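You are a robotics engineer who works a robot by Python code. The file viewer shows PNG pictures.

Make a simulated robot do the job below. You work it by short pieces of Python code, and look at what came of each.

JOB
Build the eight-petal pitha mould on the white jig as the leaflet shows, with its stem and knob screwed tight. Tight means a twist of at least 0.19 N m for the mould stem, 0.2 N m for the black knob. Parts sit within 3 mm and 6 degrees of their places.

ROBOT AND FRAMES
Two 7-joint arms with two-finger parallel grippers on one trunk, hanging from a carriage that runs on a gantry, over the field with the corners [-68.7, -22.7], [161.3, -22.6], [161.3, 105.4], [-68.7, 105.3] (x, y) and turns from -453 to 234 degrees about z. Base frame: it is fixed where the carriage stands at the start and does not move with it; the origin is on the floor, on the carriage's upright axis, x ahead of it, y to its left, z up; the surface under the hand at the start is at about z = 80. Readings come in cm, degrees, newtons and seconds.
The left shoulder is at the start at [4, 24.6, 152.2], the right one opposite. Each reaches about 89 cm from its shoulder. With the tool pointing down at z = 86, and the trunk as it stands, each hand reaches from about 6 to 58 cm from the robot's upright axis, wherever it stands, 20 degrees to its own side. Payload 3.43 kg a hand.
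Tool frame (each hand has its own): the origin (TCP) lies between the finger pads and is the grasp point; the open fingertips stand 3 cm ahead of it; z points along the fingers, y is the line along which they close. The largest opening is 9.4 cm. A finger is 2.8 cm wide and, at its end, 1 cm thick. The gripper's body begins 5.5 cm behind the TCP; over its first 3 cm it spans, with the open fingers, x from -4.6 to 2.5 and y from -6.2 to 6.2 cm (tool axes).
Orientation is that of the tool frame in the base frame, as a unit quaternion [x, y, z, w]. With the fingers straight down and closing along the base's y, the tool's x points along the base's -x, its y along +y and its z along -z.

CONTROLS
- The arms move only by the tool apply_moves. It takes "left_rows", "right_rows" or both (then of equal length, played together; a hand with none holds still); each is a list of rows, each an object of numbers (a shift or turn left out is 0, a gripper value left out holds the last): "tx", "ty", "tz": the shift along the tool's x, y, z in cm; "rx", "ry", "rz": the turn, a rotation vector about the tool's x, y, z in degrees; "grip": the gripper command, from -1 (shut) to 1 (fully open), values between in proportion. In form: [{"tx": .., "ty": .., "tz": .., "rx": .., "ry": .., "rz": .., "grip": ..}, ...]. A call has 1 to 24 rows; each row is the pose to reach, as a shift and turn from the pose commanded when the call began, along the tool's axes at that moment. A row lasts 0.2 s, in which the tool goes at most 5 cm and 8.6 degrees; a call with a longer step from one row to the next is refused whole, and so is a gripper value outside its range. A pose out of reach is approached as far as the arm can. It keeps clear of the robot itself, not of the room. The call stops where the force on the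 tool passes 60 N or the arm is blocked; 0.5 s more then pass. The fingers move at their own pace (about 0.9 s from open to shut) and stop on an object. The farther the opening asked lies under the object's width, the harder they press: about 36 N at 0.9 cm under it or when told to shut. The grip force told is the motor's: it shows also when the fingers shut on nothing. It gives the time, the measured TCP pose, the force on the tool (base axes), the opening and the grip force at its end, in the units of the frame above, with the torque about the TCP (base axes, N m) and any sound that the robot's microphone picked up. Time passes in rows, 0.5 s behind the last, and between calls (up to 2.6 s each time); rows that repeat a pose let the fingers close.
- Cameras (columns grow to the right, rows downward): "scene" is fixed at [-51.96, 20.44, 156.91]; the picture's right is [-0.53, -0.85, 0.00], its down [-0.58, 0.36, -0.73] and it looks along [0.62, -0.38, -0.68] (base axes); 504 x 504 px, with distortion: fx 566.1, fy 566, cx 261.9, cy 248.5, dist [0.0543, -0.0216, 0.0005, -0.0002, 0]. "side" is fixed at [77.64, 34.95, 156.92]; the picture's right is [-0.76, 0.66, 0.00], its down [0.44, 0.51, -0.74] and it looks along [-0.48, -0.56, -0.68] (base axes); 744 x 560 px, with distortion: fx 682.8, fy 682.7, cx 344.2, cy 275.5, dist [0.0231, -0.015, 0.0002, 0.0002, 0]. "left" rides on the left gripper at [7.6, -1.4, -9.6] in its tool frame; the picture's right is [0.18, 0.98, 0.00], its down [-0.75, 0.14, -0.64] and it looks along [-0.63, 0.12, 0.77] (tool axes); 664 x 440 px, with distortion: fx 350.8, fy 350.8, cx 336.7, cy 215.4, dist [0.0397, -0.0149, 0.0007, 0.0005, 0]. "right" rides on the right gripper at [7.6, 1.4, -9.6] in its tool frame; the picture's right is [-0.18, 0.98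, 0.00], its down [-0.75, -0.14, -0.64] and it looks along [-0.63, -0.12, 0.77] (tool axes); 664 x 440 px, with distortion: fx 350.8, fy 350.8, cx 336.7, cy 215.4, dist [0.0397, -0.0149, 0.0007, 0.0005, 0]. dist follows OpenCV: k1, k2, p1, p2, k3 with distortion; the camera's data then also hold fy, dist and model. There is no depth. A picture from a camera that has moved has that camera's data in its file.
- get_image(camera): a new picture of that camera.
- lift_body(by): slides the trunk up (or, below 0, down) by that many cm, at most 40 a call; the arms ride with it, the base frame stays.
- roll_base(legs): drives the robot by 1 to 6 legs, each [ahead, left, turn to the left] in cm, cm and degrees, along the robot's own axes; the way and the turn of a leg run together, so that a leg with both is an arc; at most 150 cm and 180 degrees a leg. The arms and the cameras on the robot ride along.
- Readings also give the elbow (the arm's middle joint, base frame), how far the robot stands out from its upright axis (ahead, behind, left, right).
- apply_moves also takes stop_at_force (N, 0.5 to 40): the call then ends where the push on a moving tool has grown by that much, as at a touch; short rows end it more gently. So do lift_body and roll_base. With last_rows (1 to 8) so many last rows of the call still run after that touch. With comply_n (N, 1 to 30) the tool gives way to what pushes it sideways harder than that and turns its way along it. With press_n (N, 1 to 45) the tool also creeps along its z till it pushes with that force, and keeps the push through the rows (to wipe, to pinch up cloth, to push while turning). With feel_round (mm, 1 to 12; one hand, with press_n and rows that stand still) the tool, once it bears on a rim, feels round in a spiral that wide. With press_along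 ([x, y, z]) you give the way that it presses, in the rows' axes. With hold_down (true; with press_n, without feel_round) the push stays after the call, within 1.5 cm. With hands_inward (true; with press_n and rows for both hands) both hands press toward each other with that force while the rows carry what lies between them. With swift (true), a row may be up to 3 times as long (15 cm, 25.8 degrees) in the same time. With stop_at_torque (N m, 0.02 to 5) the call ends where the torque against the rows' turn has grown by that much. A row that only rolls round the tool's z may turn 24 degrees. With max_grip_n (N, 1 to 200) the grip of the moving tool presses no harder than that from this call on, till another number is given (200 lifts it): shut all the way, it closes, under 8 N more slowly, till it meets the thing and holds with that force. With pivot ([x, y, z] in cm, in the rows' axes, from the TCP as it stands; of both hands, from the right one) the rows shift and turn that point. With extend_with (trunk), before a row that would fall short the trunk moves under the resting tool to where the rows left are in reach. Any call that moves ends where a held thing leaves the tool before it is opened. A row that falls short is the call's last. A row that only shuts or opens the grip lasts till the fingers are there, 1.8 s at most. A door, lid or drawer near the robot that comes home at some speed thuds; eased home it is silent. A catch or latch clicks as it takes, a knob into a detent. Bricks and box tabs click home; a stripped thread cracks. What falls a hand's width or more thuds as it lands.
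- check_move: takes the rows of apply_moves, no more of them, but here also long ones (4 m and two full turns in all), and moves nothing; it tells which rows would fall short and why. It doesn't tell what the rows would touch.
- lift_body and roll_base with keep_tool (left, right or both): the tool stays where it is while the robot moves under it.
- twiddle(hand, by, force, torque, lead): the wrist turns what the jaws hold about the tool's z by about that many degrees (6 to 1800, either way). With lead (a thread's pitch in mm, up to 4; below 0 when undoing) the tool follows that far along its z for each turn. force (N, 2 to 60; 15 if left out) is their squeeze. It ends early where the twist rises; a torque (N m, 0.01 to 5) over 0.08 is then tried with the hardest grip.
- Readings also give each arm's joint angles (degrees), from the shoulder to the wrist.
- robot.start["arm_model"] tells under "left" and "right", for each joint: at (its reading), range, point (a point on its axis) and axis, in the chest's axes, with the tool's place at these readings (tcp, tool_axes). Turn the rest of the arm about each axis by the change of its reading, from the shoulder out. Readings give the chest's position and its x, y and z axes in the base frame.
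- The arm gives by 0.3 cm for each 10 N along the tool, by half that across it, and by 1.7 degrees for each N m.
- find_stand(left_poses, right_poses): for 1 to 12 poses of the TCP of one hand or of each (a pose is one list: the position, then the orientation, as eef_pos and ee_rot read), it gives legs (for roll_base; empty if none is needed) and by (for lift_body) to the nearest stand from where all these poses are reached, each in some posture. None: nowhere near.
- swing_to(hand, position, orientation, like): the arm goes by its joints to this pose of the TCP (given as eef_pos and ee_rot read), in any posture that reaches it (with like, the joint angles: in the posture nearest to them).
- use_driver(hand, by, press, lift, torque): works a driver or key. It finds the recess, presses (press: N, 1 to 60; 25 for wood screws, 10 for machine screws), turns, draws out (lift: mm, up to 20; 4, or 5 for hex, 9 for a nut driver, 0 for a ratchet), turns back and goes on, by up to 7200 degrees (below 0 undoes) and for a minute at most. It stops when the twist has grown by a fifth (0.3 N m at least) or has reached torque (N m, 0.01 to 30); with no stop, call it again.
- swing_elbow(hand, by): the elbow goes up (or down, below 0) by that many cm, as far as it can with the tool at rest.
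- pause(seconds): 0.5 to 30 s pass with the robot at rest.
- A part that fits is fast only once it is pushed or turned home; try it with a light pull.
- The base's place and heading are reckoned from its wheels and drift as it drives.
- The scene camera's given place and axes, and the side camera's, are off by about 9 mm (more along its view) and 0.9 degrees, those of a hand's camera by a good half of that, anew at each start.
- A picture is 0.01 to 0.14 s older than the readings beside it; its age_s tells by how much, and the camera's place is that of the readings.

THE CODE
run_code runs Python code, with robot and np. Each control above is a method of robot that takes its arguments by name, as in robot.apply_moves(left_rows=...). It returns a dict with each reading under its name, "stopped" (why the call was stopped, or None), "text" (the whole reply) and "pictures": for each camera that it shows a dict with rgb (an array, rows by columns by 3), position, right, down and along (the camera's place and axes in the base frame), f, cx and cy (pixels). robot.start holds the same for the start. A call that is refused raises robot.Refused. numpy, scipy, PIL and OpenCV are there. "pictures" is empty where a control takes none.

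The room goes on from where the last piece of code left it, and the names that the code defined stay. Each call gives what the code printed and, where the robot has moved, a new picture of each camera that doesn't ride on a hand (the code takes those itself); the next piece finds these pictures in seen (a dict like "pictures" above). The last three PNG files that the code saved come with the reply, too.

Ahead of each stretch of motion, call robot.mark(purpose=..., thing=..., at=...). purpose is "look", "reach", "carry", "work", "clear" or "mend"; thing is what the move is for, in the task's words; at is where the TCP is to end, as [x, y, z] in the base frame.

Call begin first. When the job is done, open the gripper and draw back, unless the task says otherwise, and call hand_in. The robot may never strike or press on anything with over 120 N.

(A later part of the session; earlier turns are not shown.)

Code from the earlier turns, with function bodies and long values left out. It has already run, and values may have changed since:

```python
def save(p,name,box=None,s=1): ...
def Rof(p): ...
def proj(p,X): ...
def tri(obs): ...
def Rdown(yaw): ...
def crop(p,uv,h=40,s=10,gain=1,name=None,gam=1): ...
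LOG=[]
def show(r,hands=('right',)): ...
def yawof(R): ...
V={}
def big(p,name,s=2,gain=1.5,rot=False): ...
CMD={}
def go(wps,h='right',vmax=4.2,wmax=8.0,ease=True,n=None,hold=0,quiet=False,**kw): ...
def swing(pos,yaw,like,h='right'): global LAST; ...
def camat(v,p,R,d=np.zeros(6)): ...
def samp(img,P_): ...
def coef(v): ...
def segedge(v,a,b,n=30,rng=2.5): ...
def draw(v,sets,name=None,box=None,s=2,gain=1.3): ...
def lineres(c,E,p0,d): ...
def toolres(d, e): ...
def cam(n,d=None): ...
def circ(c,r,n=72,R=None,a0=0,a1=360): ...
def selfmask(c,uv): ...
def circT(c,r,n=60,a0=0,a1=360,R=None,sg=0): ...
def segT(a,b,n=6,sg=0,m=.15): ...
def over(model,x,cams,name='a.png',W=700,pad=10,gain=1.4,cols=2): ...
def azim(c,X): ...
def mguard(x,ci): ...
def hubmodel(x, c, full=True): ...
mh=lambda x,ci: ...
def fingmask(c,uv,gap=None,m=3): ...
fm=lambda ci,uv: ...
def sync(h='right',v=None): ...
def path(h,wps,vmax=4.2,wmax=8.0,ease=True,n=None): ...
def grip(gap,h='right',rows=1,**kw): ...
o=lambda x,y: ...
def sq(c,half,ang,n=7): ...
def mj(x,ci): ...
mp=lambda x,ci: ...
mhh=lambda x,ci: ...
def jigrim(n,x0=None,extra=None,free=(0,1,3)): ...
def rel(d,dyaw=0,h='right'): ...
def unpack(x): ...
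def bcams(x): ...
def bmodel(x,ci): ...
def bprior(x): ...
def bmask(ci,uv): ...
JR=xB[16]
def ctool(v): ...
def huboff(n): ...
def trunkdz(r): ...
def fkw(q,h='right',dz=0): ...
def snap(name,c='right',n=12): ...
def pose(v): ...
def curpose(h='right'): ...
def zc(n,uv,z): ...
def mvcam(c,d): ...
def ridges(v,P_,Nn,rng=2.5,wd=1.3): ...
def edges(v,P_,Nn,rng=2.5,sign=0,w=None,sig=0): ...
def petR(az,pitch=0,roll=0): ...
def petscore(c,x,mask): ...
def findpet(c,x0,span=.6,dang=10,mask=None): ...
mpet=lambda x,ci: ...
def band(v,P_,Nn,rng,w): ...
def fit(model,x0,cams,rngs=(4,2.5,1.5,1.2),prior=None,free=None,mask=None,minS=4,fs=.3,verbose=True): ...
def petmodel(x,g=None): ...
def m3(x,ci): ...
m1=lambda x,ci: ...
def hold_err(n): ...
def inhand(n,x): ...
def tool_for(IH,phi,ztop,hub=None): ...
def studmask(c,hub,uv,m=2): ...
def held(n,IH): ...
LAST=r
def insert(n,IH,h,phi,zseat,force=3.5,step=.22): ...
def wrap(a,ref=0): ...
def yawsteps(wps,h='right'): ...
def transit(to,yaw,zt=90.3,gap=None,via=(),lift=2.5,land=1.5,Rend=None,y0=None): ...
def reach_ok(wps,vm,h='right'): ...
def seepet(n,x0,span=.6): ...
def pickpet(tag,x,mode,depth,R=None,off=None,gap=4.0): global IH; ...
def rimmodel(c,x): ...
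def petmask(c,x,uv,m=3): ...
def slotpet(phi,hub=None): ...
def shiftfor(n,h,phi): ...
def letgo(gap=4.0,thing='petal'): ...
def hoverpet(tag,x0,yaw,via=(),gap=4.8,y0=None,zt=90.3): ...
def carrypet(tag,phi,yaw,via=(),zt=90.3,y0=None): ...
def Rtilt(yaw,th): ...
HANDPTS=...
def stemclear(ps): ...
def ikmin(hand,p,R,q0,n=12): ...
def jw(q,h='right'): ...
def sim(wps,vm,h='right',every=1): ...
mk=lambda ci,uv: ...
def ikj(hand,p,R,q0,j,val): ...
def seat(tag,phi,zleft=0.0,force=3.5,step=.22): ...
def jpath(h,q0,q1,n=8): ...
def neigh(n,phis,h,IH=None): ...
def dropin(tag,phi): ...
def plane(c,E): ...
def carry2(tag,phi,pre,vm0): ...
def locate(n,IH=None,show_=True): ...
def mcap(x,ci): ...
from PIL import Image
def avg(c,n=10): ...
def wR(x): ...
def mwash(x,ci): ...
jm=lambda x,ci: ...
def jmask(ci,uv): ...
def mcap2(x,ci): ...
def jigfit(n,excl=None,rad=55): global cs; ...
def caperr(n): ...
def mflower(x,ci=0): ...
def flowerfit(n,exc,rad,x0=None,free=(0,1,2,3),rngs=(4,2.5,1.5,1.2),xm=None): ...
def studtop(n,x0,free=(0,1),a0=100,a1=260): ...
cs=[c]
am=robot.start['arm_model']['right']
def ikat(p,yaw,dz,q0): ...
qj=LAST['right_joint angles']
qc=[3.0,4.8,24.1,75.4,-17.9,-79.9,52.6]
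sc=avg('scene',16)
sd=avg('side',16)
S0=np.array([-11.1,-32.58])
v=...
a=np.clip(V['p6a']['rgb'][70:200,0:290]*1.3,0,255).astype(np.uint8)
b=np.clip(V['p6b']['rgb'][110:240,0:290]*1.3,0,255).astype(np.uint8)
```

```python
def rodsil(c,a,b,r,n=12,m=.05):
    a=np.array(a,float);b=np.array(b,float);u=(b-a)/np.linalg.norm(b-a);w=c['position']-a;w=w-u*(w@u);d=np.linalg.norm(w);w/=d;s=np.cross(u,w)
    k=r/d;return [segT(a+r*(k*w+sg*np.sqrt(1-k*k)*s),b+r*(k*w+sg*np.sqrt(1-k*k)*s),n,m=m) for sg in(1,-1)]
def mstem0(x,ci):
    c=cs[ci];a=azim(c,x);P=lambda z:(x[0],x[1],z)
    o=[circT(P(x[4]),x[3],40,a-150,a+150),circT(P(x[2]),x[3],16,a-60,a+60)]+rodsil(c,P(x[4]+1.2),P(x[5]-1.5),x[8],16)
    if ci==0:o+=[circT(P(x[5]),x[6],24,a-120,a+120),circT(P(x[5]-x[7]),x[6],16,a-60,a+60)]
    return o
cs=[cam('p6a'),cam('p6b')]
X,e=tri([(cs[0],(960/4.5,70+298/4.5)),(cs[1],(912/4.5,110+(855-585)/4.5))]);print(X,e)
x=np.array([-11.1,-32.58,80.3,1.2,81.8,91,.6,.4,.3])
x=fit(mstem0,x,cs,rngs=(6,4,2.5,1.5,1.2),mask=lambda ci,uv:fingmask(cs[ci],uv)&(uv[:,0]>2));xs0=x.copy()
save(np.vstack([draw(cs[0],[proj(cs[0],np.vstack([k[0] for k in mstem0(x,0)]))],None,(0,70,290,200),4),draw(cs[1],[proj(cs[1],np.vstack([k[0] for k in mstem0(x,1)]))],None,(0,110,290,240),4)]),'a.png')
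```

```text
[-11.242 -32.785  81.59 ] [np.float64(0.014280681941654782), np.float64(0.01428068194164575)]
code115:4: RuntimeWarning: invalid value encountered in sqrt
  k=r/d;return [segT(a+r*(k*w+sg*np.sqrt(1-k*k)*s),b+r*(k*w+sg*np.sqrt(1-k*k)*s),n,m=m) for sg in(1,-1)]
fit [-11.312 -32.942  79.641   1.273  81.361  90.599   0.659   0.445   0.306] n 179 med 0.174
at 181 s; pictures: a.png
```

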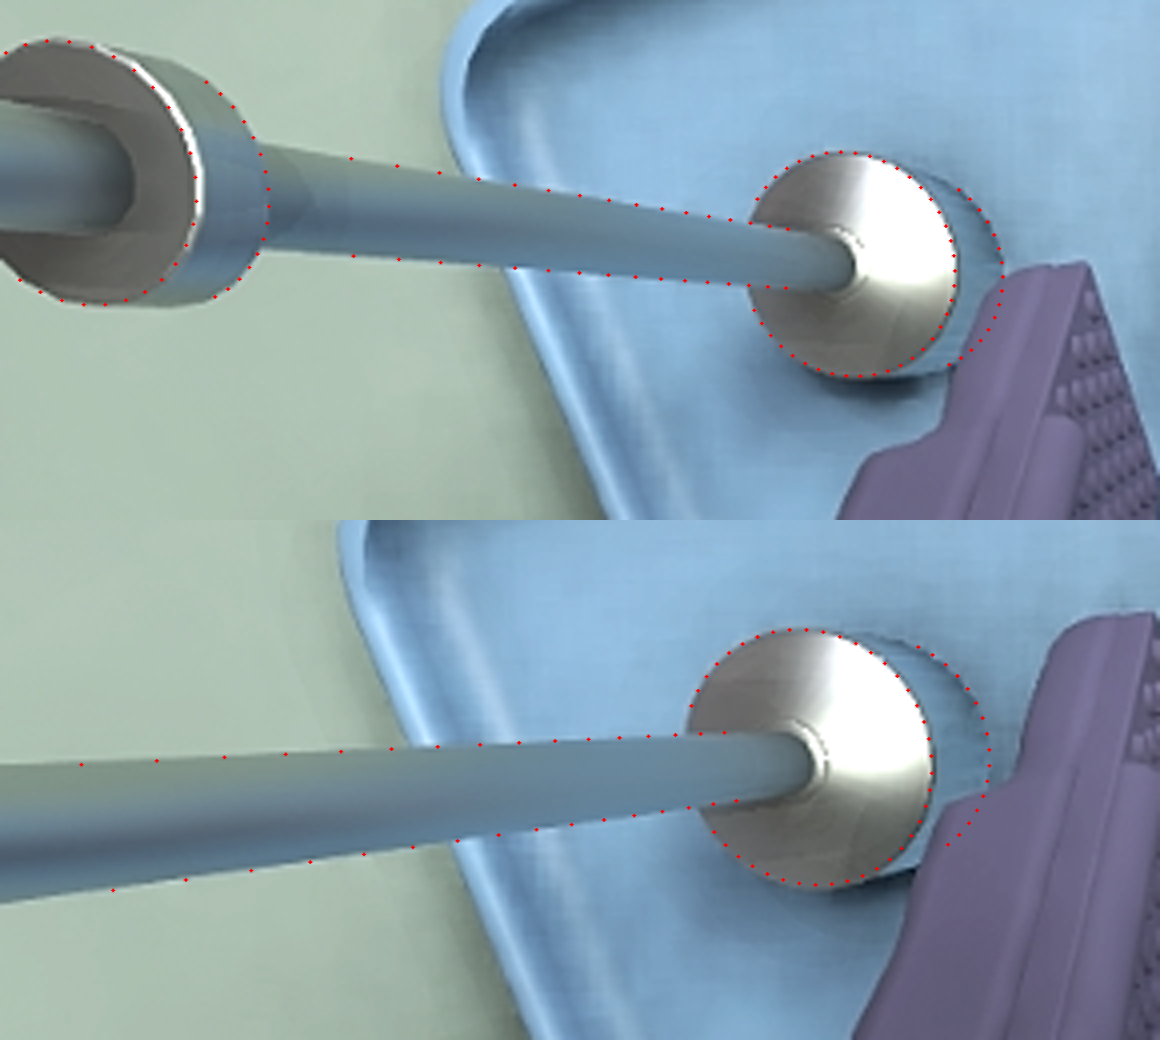

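```python
for n in V:
    v=V[n]
    if v.get('cam')=='right' and n[-1] in 'ac' or n in('r7','r2','r1'): print(n,np.round(v['tcp']),round(yawof(pose(v)[1])),np.round(v['q']),round(v.get('dz',0),1))
```

```text
r1 [  8. -23. 102.] -61 [-28.  12.  -8. 124.  56. -98. -44.] 0
r2 [ -4. -12.  92.] -70 [-48.  -2.  27. 114. -42. -62.  28.] 0
r7 [ 45. -27.  88.] -72 [ 23. -12. -29.  43.  -4. -68.  46.] 0
p1a [ 32. -34.  86.] -12 [ 24.  10. -34.  49. -42. -58.  18.] 0.2
p1c [ 49. -25.  88.] -4 [ 38. -18. -42.  17. -24. -54.   6.] 0.2
p2a [ 32. -12.  85.] -62 [ -6.  10. -39.  93. -28. -81.  69.] -5.8
p2c [ 41. -24.  88.] -4 [ 18.   0. -33.  66. -52. -77.  27.] -5.8
p3a [ 22. -17.  86.] -82 [-19.  13. -20. 103. -27. -80.  71.] -5.7
p3c [ 45. -29.  87.] -94 [ 21.  -8. -28.  58. -15. -79.  77.] -5.7
p6a [ -7. -28.  86.] -9 [  60.   52. -124.   90.  -62.  -24.   84.] -5.7
p6c [ 46. -19.  88.] 86 [  57.  -17. -121.   54.  -68.  -42.   25.] -5.7
p4a [ 12. -12.  86.] -24 [  47.   47. -118.  112.  -37.  -46.  102.] -5.8
p4c [ 42. -27.  88.] -139 [ 12.  -7. -27.  69.   3. -84. 103.] -5.8
p7a [ -1. -40.  85.] -125 [ -1.   4.  35.  79. -25. -80.  55.] -5.8
p7c [ 48. -22.  88.] -106 [ 20. -10. -36.  59. -23. -80. 104.] -5.8
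p8a [-25. -29.  86.] -41 [ -1.  82. -70.  81. -19.   1.  67.] -5.8
p8c [ 48. -28.  88.] -49 [ 52.  -9. -78.  30. -62. -32. 105.] -5.8
p5a [-3. -4. 86.] -52 [   8.   69. -102.  117.    4.  -47.   83.] -5.8
p5c [ 42. -20.  88.] -90 [ 40.   5. -72.  63. -70. -48. 161.] -5.8
w1a [23. -5. 84.] -92 [-17.  24. -49. 104.  -6. -75.  91.] -5.7
w1c [22. -5. 83.] -92 [-17.  24. -48. 102.  -6. -73.  90.] -5.7
at 181 s; pictures: none, as the robot has not moved
```

```python
robot.mark(purpose='clear',thing='washer',at=[45.0,-24.35,97.3])
r=robot.lift_body(by=9);LAST=r;LOG.append(r);show(r,('right','left'));print(r['trunk travel left (down, up)'],r['chest position'])
sync('right');CMD['right'][1]=Rdown(-120);sync('left')
u=np.array([np.cos(np.radians(40)),np.sin(np.radians(40)),0])
ST=np.array([-11.13,-32.6,0])
wps=[((38,-23.5,99),-122,4.0),((8,-23,100),-136,None),((-1,-24.8,100),-140,None),(ST+u*6+[0,0,99.9],-140,None)];vm=[4.2,4.2,4,3]
print(reach_ok(wps,vm),stemclear(path('right',wps,vm)));sim(wps,vm,every=3)
```

```text
t=183.1 stopped=None
 right pos=[45.11, -24.41, 97.12] yaw=-120.00 z=[-0.001 -0.005 -1.   ] F=[0.0, 0.0, -0.4] T=[-0.02, -0.06, 0.0] gap=3.03 gf=0.1 q=[14.3, -8.5, -31.9, 66.2, -1.0, -82.7, 93.2]
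 left pos=[58.06, 5.08, 105.05] yaw=-60.51 z=[ 0.  0. -1.] F=[0.0, -0.3, 0.1] T=[0.01, -0.02, 0.01] gap=9.39 gf=0.1 q=[-29.8, 5.8, -5.5, 124.0, 30.0, -94.4, -22.3] 
  ['stops so far: 1, the hardest at 66 N']
[-70.8, 7.3] [22.15, 13.77, 155.49]
15 right hand would fall short: row 12 (row 12: the arm would meet the robot's body; short by 0.7 cm and 0.0 degrees; another posture of the arm reaches the last pose; with extend_with the robot looks for a place from which the rows are in reach)
False 3.0261513702445404
[ 43.7 -24.2  97.6] [ 12.  -7. -31.  70.  -1. -84.  93.] elbow [ 12.  -7. 123.] j5 [ 37. -21. 117.]
[ 31.7 -23.4  99.2] [ -4.   2. -23.  95.  -3. -90.  90.] elbow [  3.  -2. 121.] j5 [ 25. -19. 118.]
[ 19.2 -23.2  99.6] [-20.   3.  -7. 109.  -5. -89.  82.] elbow [ -3.   5. 123.] j5 [ 14. -17. 119.]
[  6.7 -23.3 100. ] [-28. -10.  19. 116. -11. -86.  65.] elbow [  0.  12. 124.] j5 [  4. -16. 120.]
[ -3.5 -26.6 100. ] [-16. -16.  45. 111. -16. -88.  48.] elbow [  5.   8. 123.] j5 [ -3. -19. 119.]
at 183 s; pictures: scene, side
```

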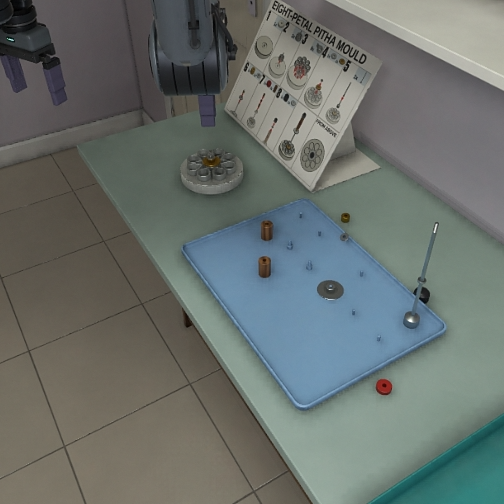

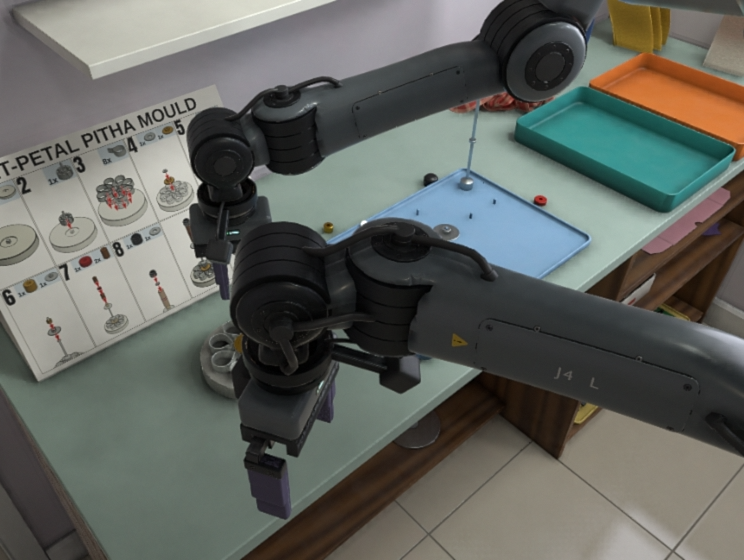

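```python
for yw in(-150,-160,-170):
    u=Rdown(yw)[:,0]
    wps=[((38,-25,99),-122,4.0),((10,-28,100),yw+8,None),(ST+u*11+[0,0,100.1],yw,None),(ST+u*6+[0,0,100.1],yw,None)];vm=[4.2,4.2,4,3]
    print(yw,reach_ok(wps+[(ST+[0,0,99.6],yw,None)],vm+[2]),stemclear(path('right',wps,vm)))
print(HANDPTS.min(0),HANDPTS.max(0))
```

```text
18 every row is in reach
-150 True 3.2014061401692735
18 every row is in reach
-160 True 3.198675302956964
18 every row is in reach
-170 True 3.1977633466806394
[ -6.936  -6.983 -19.   ] [10.5    6.984  0.6  ]
at 183 s; pictures: scene, side
```

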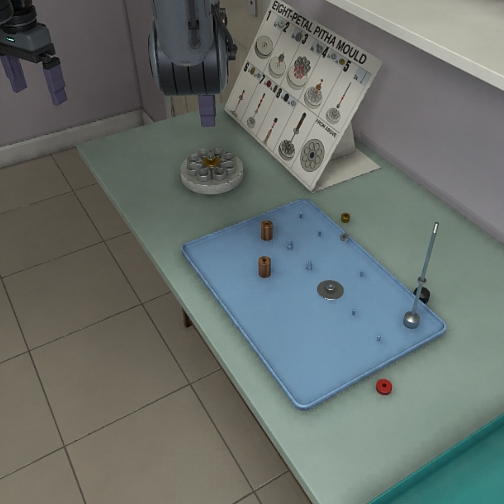

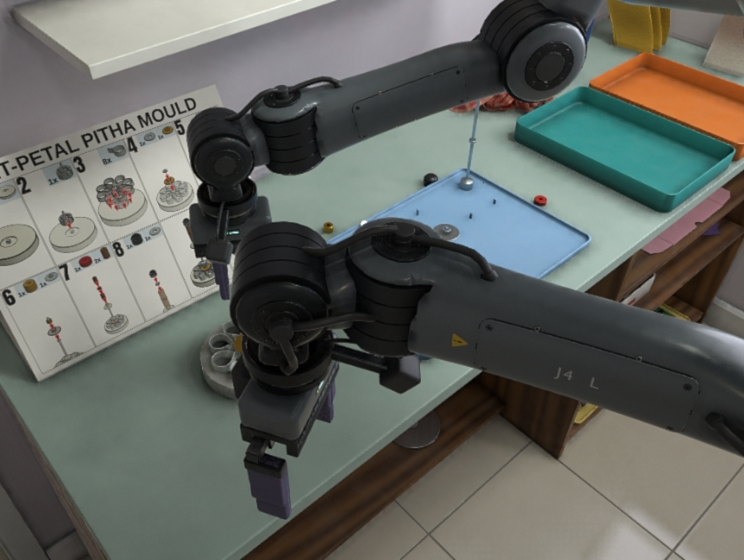

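```python
yw=-160;u=Rdown(yw)[:,0]
robot.mark(purpose='reach',thing='mould stem',at=[-11.13,-32.6,99.4])
wps=[((38,-25,99),-122,4.0),((10,-28,100.2),yw+8,None),(ST+u*11+[0,0,100.4],yw,None),(ST+u*6+[0,0,100.4],yw,None),(ST+u*1.0+[0,0,100.3],yw,None)];vm=[4.2,4.2,4,3,2]
go(wps,vmax=vm)
v=snap('s0');big(v,'a.png')
```

```text
t=186.8 stopped=None
 right pos=[-10.36, -32.21, 100.38] yaw=-159.85 z=[ 0.004 -0.001 -1.   ] F=[-0.4, -0.3, -0.2] T=[-0.01, 0.04, 0.03] gap=4.03 gf=0.1 q=[-6.2, -8.6, 52.6, 102.1, -2.2, -91.5, 48.3] 
  ["right joints allow a turn about the tool's z of: [190.0, -280.0]", 'stops so far: 1, the hardest at 66 N']
  cmd [-10.19  -32.258 100.3  ] err [-0.17   0.048  0.08 ] trunk [-70.8, 7.3]
at 187 s; pictures: scene, side, a.png
```

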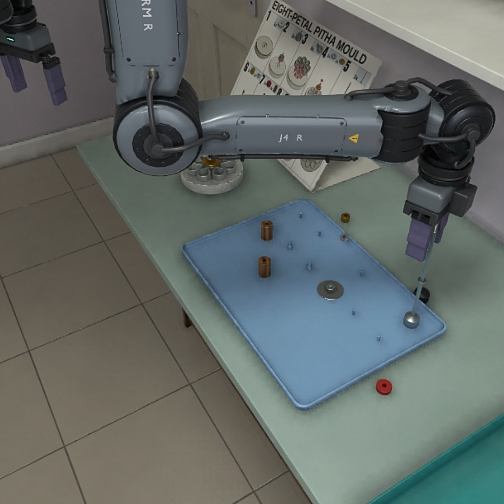

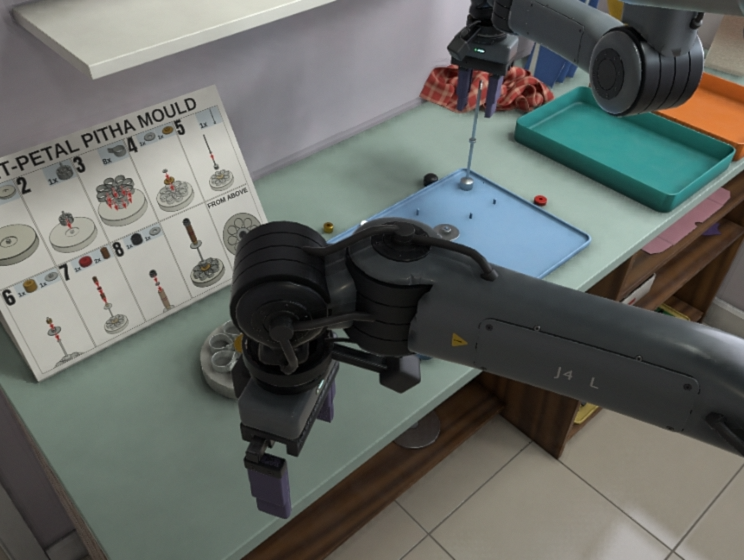

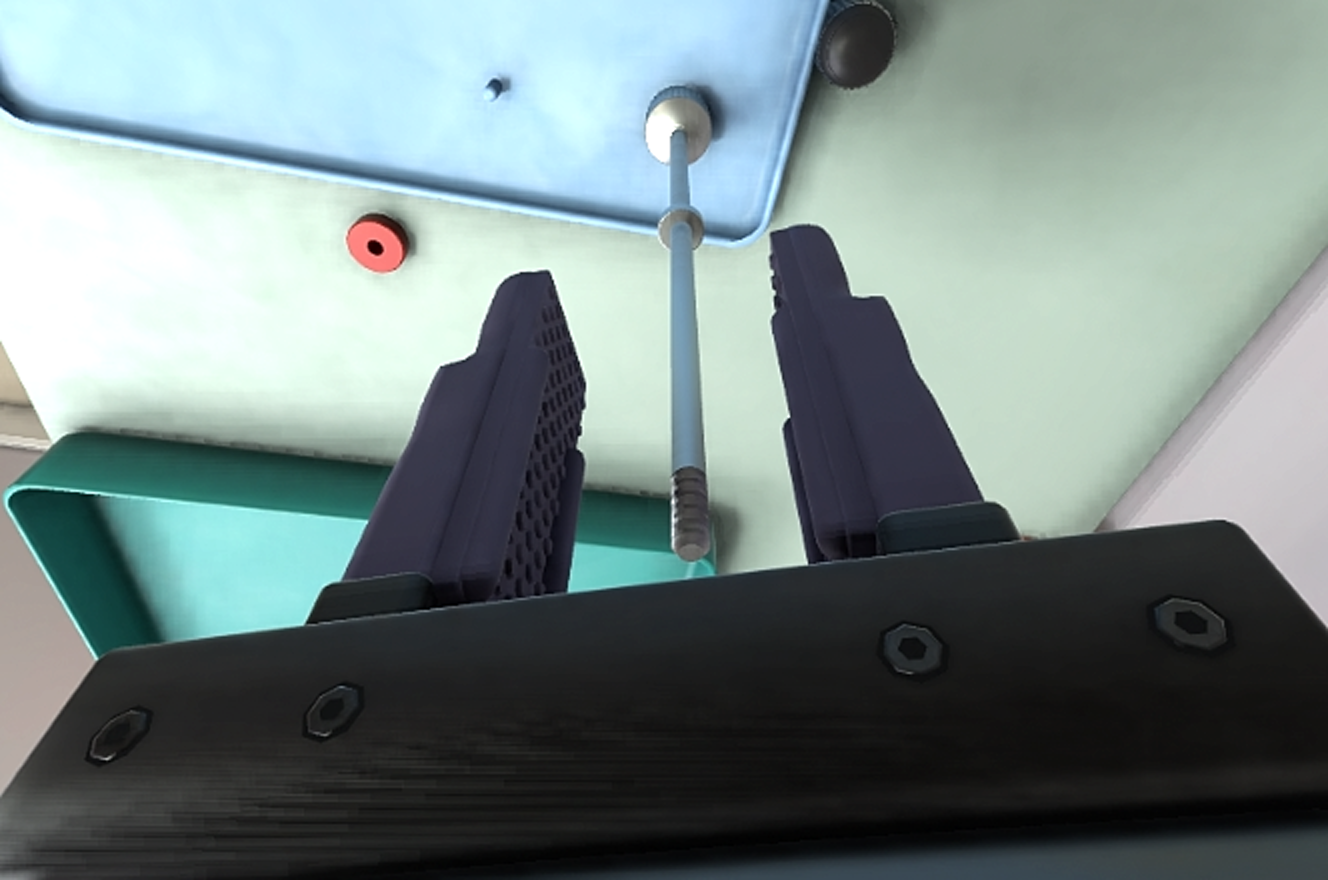

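```python
def mstem1(x,ci):
    c=cs[ci];a=azim(c,x);P=lambda z:(x[0],x[1],z)
    o=[circT(P(x[4]),x[3],40,a-150,a+150),circT(P(x[2]),x[3],16,a-60,a+60)]+rodsil(c,P(x[4]+3),P(x[5]-2.5),x[8],16)
    if ci<2:o+=[circT(P(x[5]),x[6],24,a-120,a+120),circT(P(x[5]-x[7]),x[6],16,a-60,a+60)]
    if ci==0:o+=rodsil(c,P(x[5]+2.5),P(x[9]-2.6),x[8],30)+[circT(P(x[9]-.1),.28,12,a+120,a+240)]
    return o
cs=[cam('s0'),cam('p6a'),cam('p6b')]
x0=np.array([-11.13,-32.6,80.28,1.22,81.94,90.9,.635,.43,.3,102.7])
x=fit(mstem1,x0,cs,rngs=(6,4,2.5,1.5,1.2),mask=lambda ci,uv:fingmask(cs[ci],uv)&(uv[:,0]>2),prior=lambda y:[(y[2]-80.28)/.1]);xs1=x.copy()
cs=[cam('s0')]
x=fit(mstem1,xs1,cs,rngs=(3,2.5,1.5,1.2),free=[0,1,4,5,9,2,6,3],prior=lambda y:[(y[2]-80.28)/.03]);xs2=x.copy()
p,R=pose(V['s0']);print(p,R[:,2],R.T@(np.r_[x[:2],p[2]]-p))
a=draw(cs[0],[proj(cs[0],np.vstack([k[0] for k in mstem1(x,0)]))],None,(310,35,380,165),8);b=draw(cs[0],[proj(cs[0],np.vstack([k[0] for k in mstem1(x,0)]))],None,(327,222,362,287),16,2.2)
save(np.hstack([a,b]),'a.png')
```

```text
fit [-11.17  -32.634  80.391   1.22   82.107  90.933   0.628   0.424   0.29  102.624] n 286 med 0.207
fit [-11.191 -32.64   80.848   1.186  82.509  91.197   0.636   0.424   0.29  102.605] n 194 med 0.142
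[-10.245 -32.182 100.404] [ 0.004 -0.001 -1.   ] [-1.046  0.104 -0.003]
at 187 s; pictures: a.png
```

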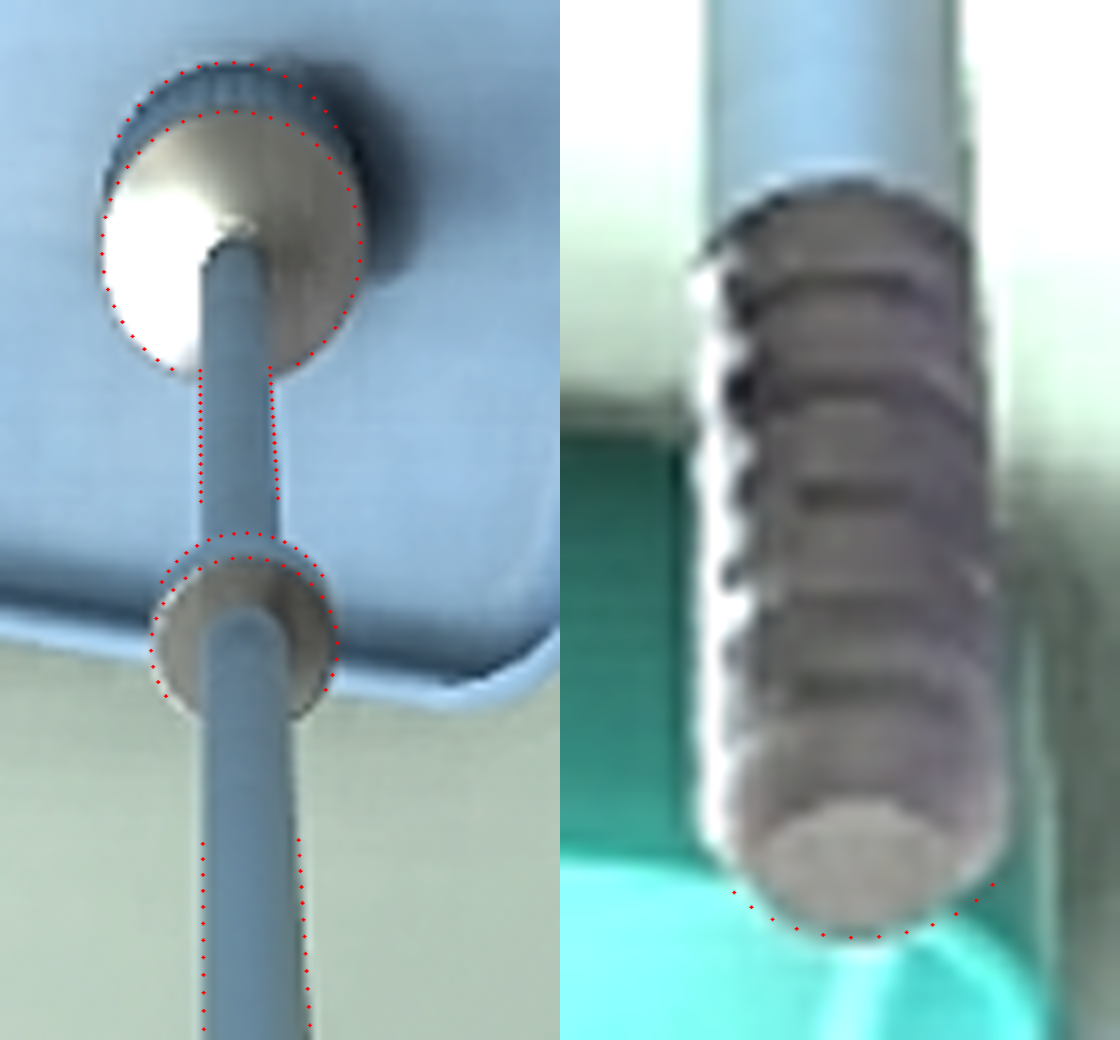

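```python
sync('right','s0');CMD['right'][1]=Rdown(-160)
go([((-11.17,-32.635,99.55),None,2.0)],vmax=.6)
v=snap('s1');cs=[cam('s1'),cam('p6a'),cam('p6b')]
x=fit(mstem1,xs1,cs,rngs=(4,2.5,1.5,1.2),mask=lambda ci,uv:fingmask(cs[ci],uv)&(uv[:,0]>2),prior=lambda y:[(y[2]-80.28)/.1])
cs=[cam('s1')];p,R=pose(v)
x2=fit(mstem1,xs1,cs,rngs=(4,2.5,1.5,1.2),free=[0,1,4,5,2,6,3],mask=lambda ci,uv:fingmask(cs[ci],uv))
print(p,R[:,2],R.T@(np.r_[x[:2],p[2]]-p),R.T@(np.r_[x2[:2],p[2]]-p))
draw(cs[0],[proj(cs[0],np.vstack([k[0] for k in mstem1(x2,0)]))],'a.png',(240,20,440,300),4);
```

```text
t=188.0 stopped=None
 right pos=[-11.08, -32.61, 99.5] yaw=-159.96 z=[ 0.001 -0.008 -1.   ] F=[0.6, 0.0, -0.3] T=[0.04, 0.0, 0.02] gap=2.0 gf=0.0 q=[-5.4, -7.7, 53.8, 99.5, -2.4, -89.7, 47.5] 
  ["right joints allow a turn about the tool's z of: [200.0, -290.0]", 'stops so far: 1, the hardest at 66 N']
  cmd [-11.17  -32.635  99.55 ] err [ 0.09   0.025 -0.05 ] trunk [-70.8, 7.3]
fit [-11.168 -32.629  80.403   1.221  82.119  90.939   0.629   0.423   0.287 102.67 ] n 280 med 0.27
fit [-11.225 -32.641  80.732   1.176  82.436  91.189   0.639   0.424   0.29  102.624] n 185 med 0.19
[-11.153 -32.592  99.49 ] [ 0.001 -0.007 -1.   ] [-0.026  0.029  0.   ] [-0.084  0.021  0.   ]
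at 188 s; pictures: scene, side, a.png
```

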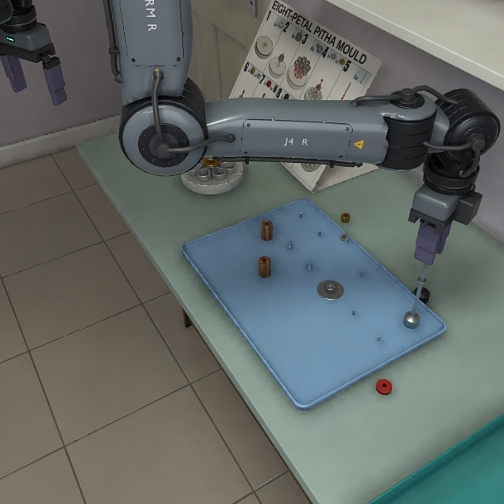

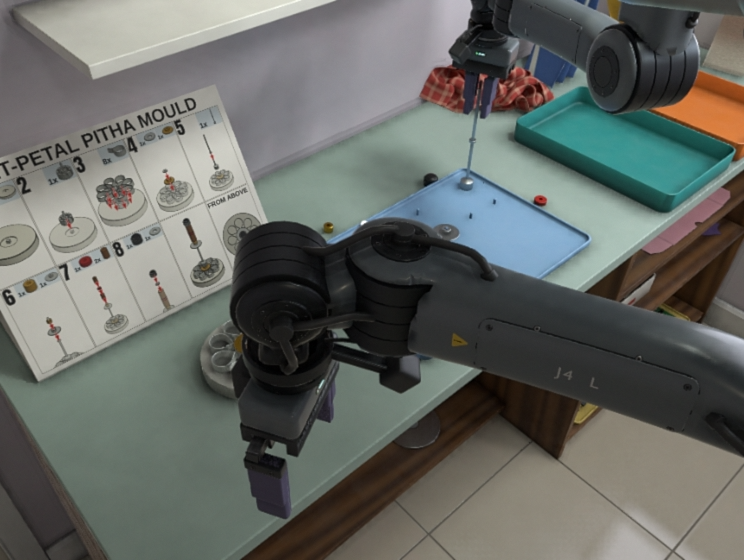

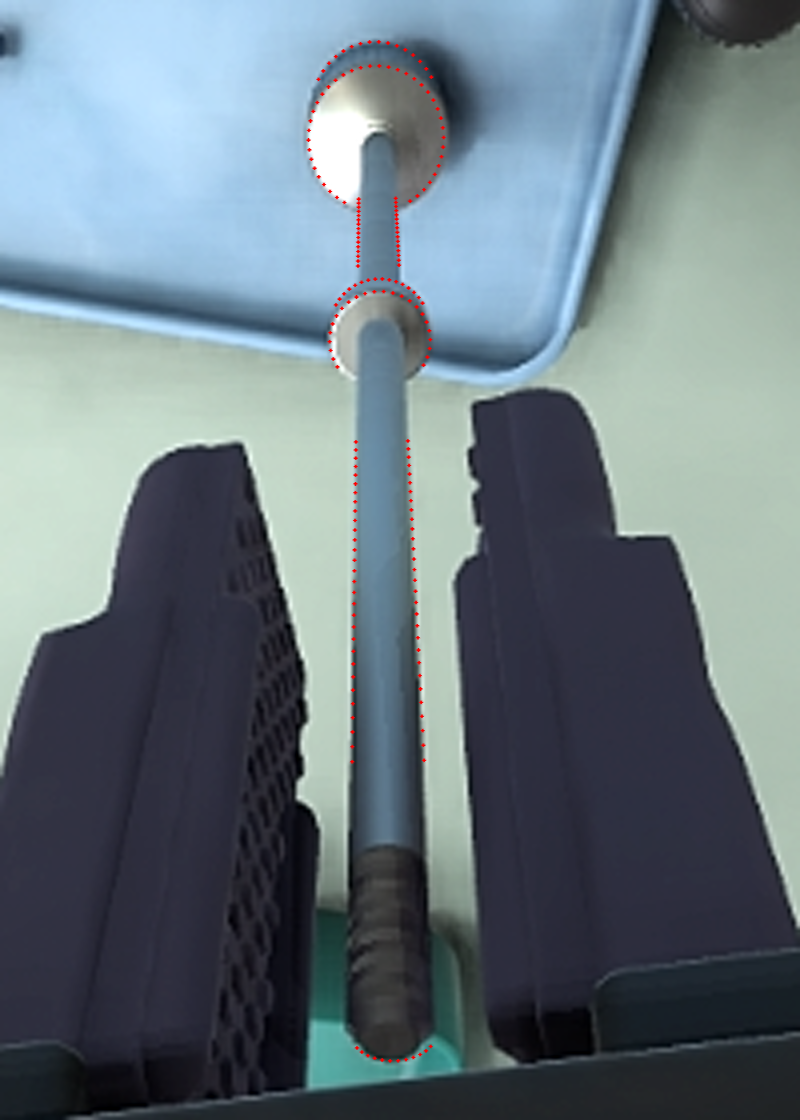

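```python
grip(0,max_grip_n=35)
v=snap('s2')
def bellfit(n,x0,free=(0,1)):
    """bell in the tool's frame (camera fixed to a level tool); x: x,y,z bottom"""
    c=ctool(n);a=azim(c,x0)
    m=lambda x,ci:[circT((x[0],x[1],x[2]+1.71),x[3],40,a-150,a+150),circT(x[:3],x[3],16,a-55,a+55)]
    x=fit(m,np.r_[x0,1.2],[c],rngs=(4,2.5,1.5,1.2),free=list(free)+[3]);bellfit.m=m;bellfit.c=c;return x
for n in('s1','s2'):
    p,R=pose(V[n]);print(p,R[:,2]);x=bellfit(n,[0,0,-(p[2]-80.35)])
over(bellfit.m,x,[bellfit.c],'a.png',cols=1);
```

```text
t=188.5 stopped=None
 right pos=[-11.1, -32.58, 99.55] yaw=-160.08 z=[ 0.001 -0.006 -1.   ] F=[-0.2, 1.0, 0.4] T=[0.07, 0.03, 0.0] gap=0.54 gf=36.5 q=[-5.5, -7.6, 53.7, 99.6, -2.3, -89.9, 47.6] 
  ["right joints allow a turn about the tool's z of: [200.0, -290.0]", 'stops so far: 1, the hardest at 66 N']
  cmd [-11.17  -32.635  99.55 ] err [0.07  0.055 0.   ] trunk [-70.8, 7.3]
[-11.153 -32.592  99.49 ] [ 0.001 -0.007 -1.   ]
fit [  0.174  -0.075 -19.14    1.226] n 55 med 0.149
[-11.194 -32.558  99.553] [ 0.001 -0.005 -1.   ]
fit [  0.165  -0.011 -19.203   1.223] n 55 med 0.131
at 189 s; pictures: scene, side, a.png
```

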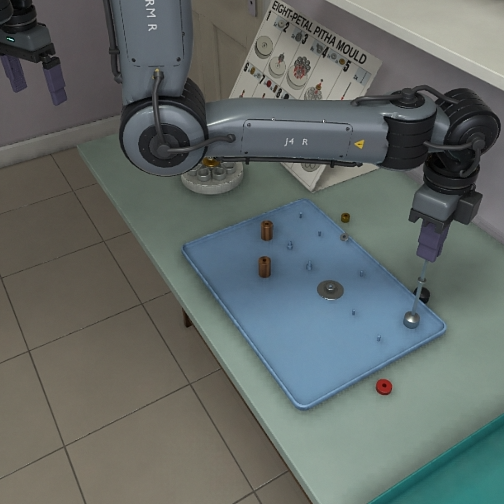

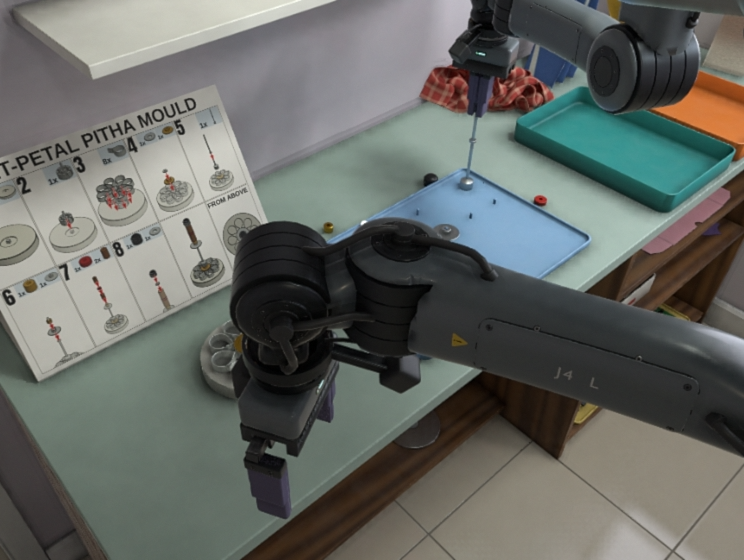

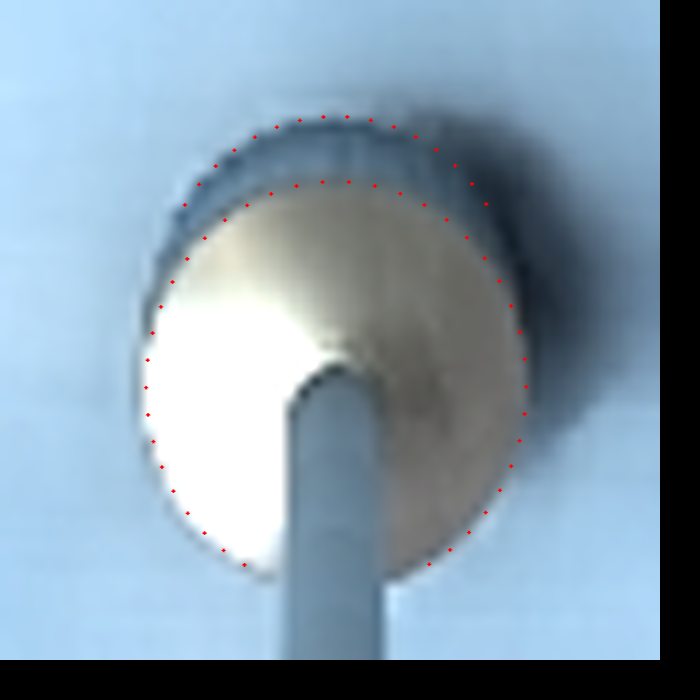

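```python
robot.mark(purpose='carry',thing='mould stem',at=[45.05,-24.3,105.3])
wps=[((-11.17,-32.62,102.5),None,None),((-10,-32.4,104.8),-158,None),((-4,-31.6,106.3),-147,None),((20,-29,106.6),-100,None),((41.5,-25,106.6),-52,None),((44.5,-24.4,106.4),-45,None),((45.05,-24.3,105.85),-45,None)];vm=[1.3,2.5,3.6,4,4,2.2,1.0]
if reach_ok(wps,vm):
    go(wps,vmax=vm)
    v=snap('s3');big(v,'a.png')
```

```text
21 every row is in reach
t=193.5 stopped=None
 right pos=[45.18, -24.32, 105.89] yaw=-45.03 z=[ 0.    -0.004 -1.   ] F=[0.2, -0.7, -0.2] T=[-0.01, 0.0, 0.01] gap=0.54 gf=36.1 q=[13.0, -8.8, -28.4, 81.1, -14.1, -96.8, 28.0] 
  ["right joints allow a turn about the tool's z of: [140.0, -20.0]", 'stops so far: 1, the hardest at 66 N']
  cmd [ 45.05 -24.3  105.85] err [ 0.13 -0.02  0.04] trunk [-70.8, 7.3]
at 194 s; pictures: scene, side, a.png
```

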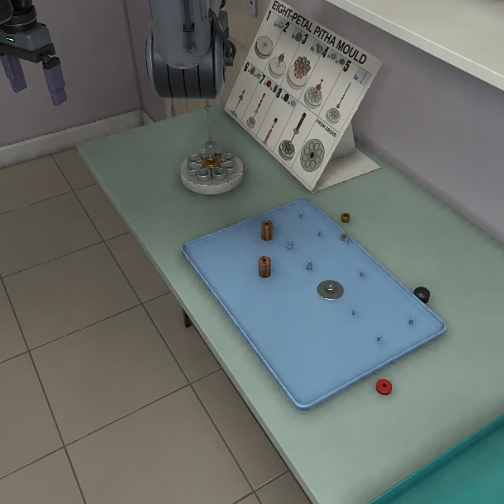

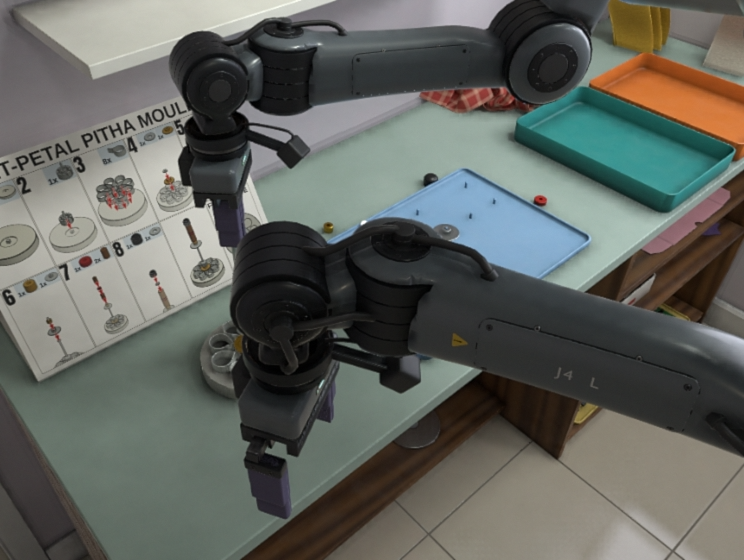

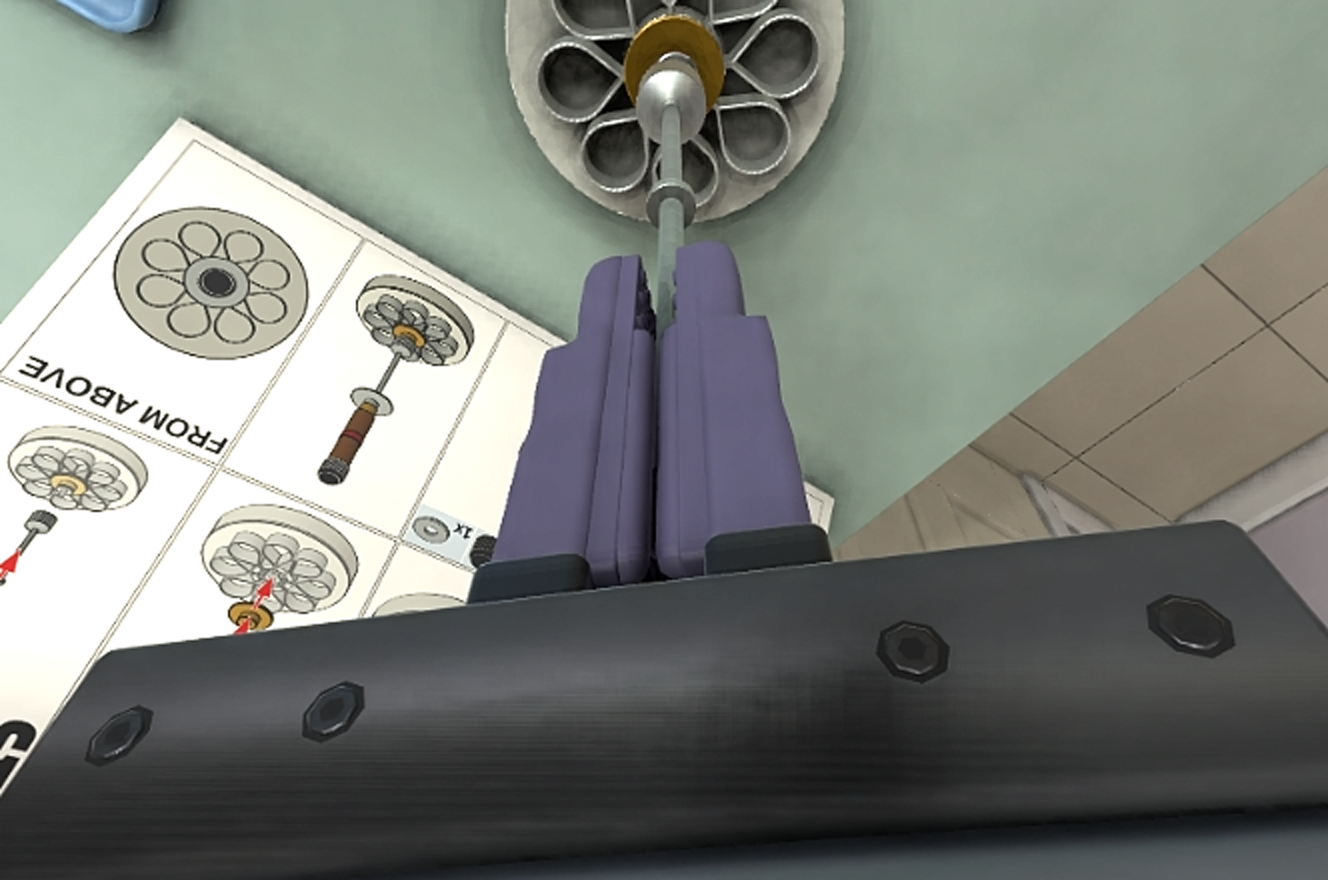

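```python
BZ=19.2
def stemerr(n,show_=True):
    c=cam(n);p,R=pose(V[n]);b0=p+R@[-.165,0,BZ];a=azim(c,b0)
    mb=lambda x,ci:[circT((x[0],x[1],x[2]+1.71),x[3],50,a-150,a+150),circT(x[:3],x[3],16,a-55,a+55)]
    xb=fit(mb,np.r_[b0,1.22],[c],rngs=(3,2,1.5,1.2),free=[0,1,3],prior=lambda y:[(y[3]-1.224)/.01])
    ub=proj(c,xb[:3]+[0,0,1.2])
    mc=lambda x,ci:[circT(x[:3],x[3],50,a+65,a+295),circT((x[0],x[1],x[2]-.25),x[3],24,a-55,a+55)]
    xc=fit(mc,[45.05,-24.29,84.03,1.98],[c],rngs=(4,2.5,1.5,1.2),free=[0,1,3],mask=lambda ci,uv:(np.linalg.norm(uv-ub,axis=1)>23)&(uv[:,1]>2))
    f=fit(mflower,[xc[0],xc[1],83.53,-4.2],[c],rngs=(3,2,1.2),free=[0,1,3],mask=lambda ci,uv:(np.linalg.norm(uv-ub,axis=1)>28)&(uv[:,1]>2)&(np.abs(uv[:,0]-ub[0])>14))
    print('bell',xb[:3].round(3),'tool',(R.T@(xb[:3]-p)).round(3),'cap-bell',(xc[:2]-xb[:2]).round(3),'flower-bell',(f[:2]-xb[:2]).round(3),'phi',f[3].round(1))
    if show_: draw(c,[proj(c,np.vstack([k[0] for k in m(x,0)])) for m,x in((mb,xb),(mc,xc),(mflower,f))],'a.png',(260,0,415,115),8,1.2)
    return xb,xc,f
xb,xc,f=stemerr('s3');print(pose(V['s3']))
```

```text
fit [ 45.224 -24.532  86.618   1.241] n 62 med 0.182
fit [ 45.325 -24.418  84.03    1.976] n 42 med 0.194
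fit [ 45.325 -24.304  83.53   -3.711] n 272 med 0.225
bell [ 45.224 -24.532  86.618] tool [-0.175 -0.01  19.2  ] cap-bell [0.101 0.114] flower-bell [0.101 0.228] phi -3.7
(array([ 45.112, -24.292, 105.817]), array([[-0.707,  0.707, -0.   ],
       [ 0.707,  0.707, -0.006],
       [-0.004, -0.004, -1.   ]]))
at 194 s; pictures: a.png
```

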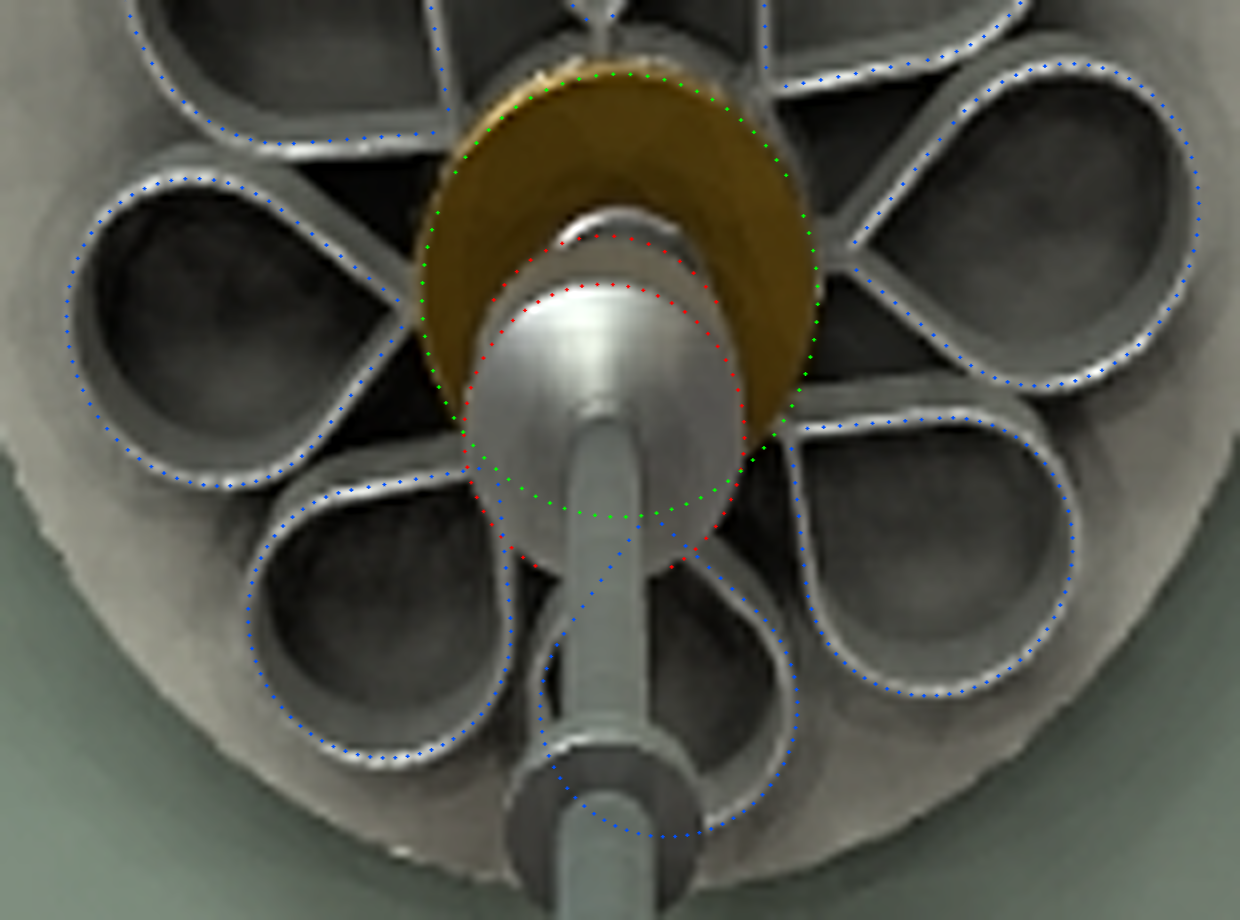

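```python
def stemerr(n,show_=True):
    c=cam(n);p,R=pose(V[n]);b0=p+R@[-.17,0,BZ];a=azim(c,b0)
    mb=lambda x,ci:[circT((x[0],x[1],x[2]+1.71),x[3],50,a-150,a+150),circT(x[:3],x[3],16,a-55,a+55)]
    xb=fit(mb,np.r_[b0,1.22],[c],rngs=(3,2,1.5,1.2),free=[0,1,3],prior=lambda y:[(y[3]-1.224)/.01],verbose=False)
    ub=proj(c,xb[:3]+[0,0,1.2]);mk=lambda ci,uv:(np.linalg.norm(uv-ub,axis=1)>28)&(uv[:,1]>2)&(np.abs(uv[:,0]-ub[0])>14)
    j=fit(lambda x,ci:[circT(x[:3],JR,240)],np.r_[xb[:2],82.08],[c],rngs=(6,4,2,1.2),free=[0,1,2],mask=mk,verbose=False)
    j2=fit(lambda x,ci:[circT(x[:3],JR,240)],np.r_[j[:2],82.08],[c],rngs=(3,2,1.2),free=[0,1],mask=mk,verbose=False)
    f=fit(mflower,[j[0],j[1],j[2]+1.45,-4.2],[c],rngs=(3,2,1.2),free=[0,1,2,3],mask=mk,verbose=False)
    print('bell',xb[:3].round(3),'tool',(R.T@(xb[:3]-p)).round(3),'jig',j.round(3),j2.round(3),'flower',f.round(3))
    print(' jig-bell',(j[:2]-xb[:2]).round(3),(j2[:2]-xb[:2]).round(3),'flower-bell',(f[:2]-xb[:2]).round(3))
    if show_: draw(c,[proj(c,np.vstack([k[0] for k in mb(xb,0)])),proj(c,np.vstack([circT(f[:3]+[0,0,.5],1.98,40,a+60,a+300)[0],circT(f[:3]+[0,0,.22],1.98,20,a-60,a+60)[0],circT(f[:3]+[0,0,1.44],.9,12,a-60,a+60)[0]])),proj(c,np.vstack([k[0] for k in mflower(f)]+[circT(j[:3],JR,200)[0]]))],'a.png',(250,0,425,115),8,1.2)
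    return xb,j,f
xb,j,f=stemerr('s3')
```

```text
bell [ 45.224 -24.532  86.618] tool [-0.175 -0.01  19.2  ] jig [ 45.291 -24.369  81.98 ] [ 45.265 -24.327  82.08 ] flower [ 45.333 -24.314  83.469  -3.732]
 jig-bell [0.067 0.163] [0.041 0.205] flower-bell [0.11  0.218]
at 194 s; pictures: a.png
```

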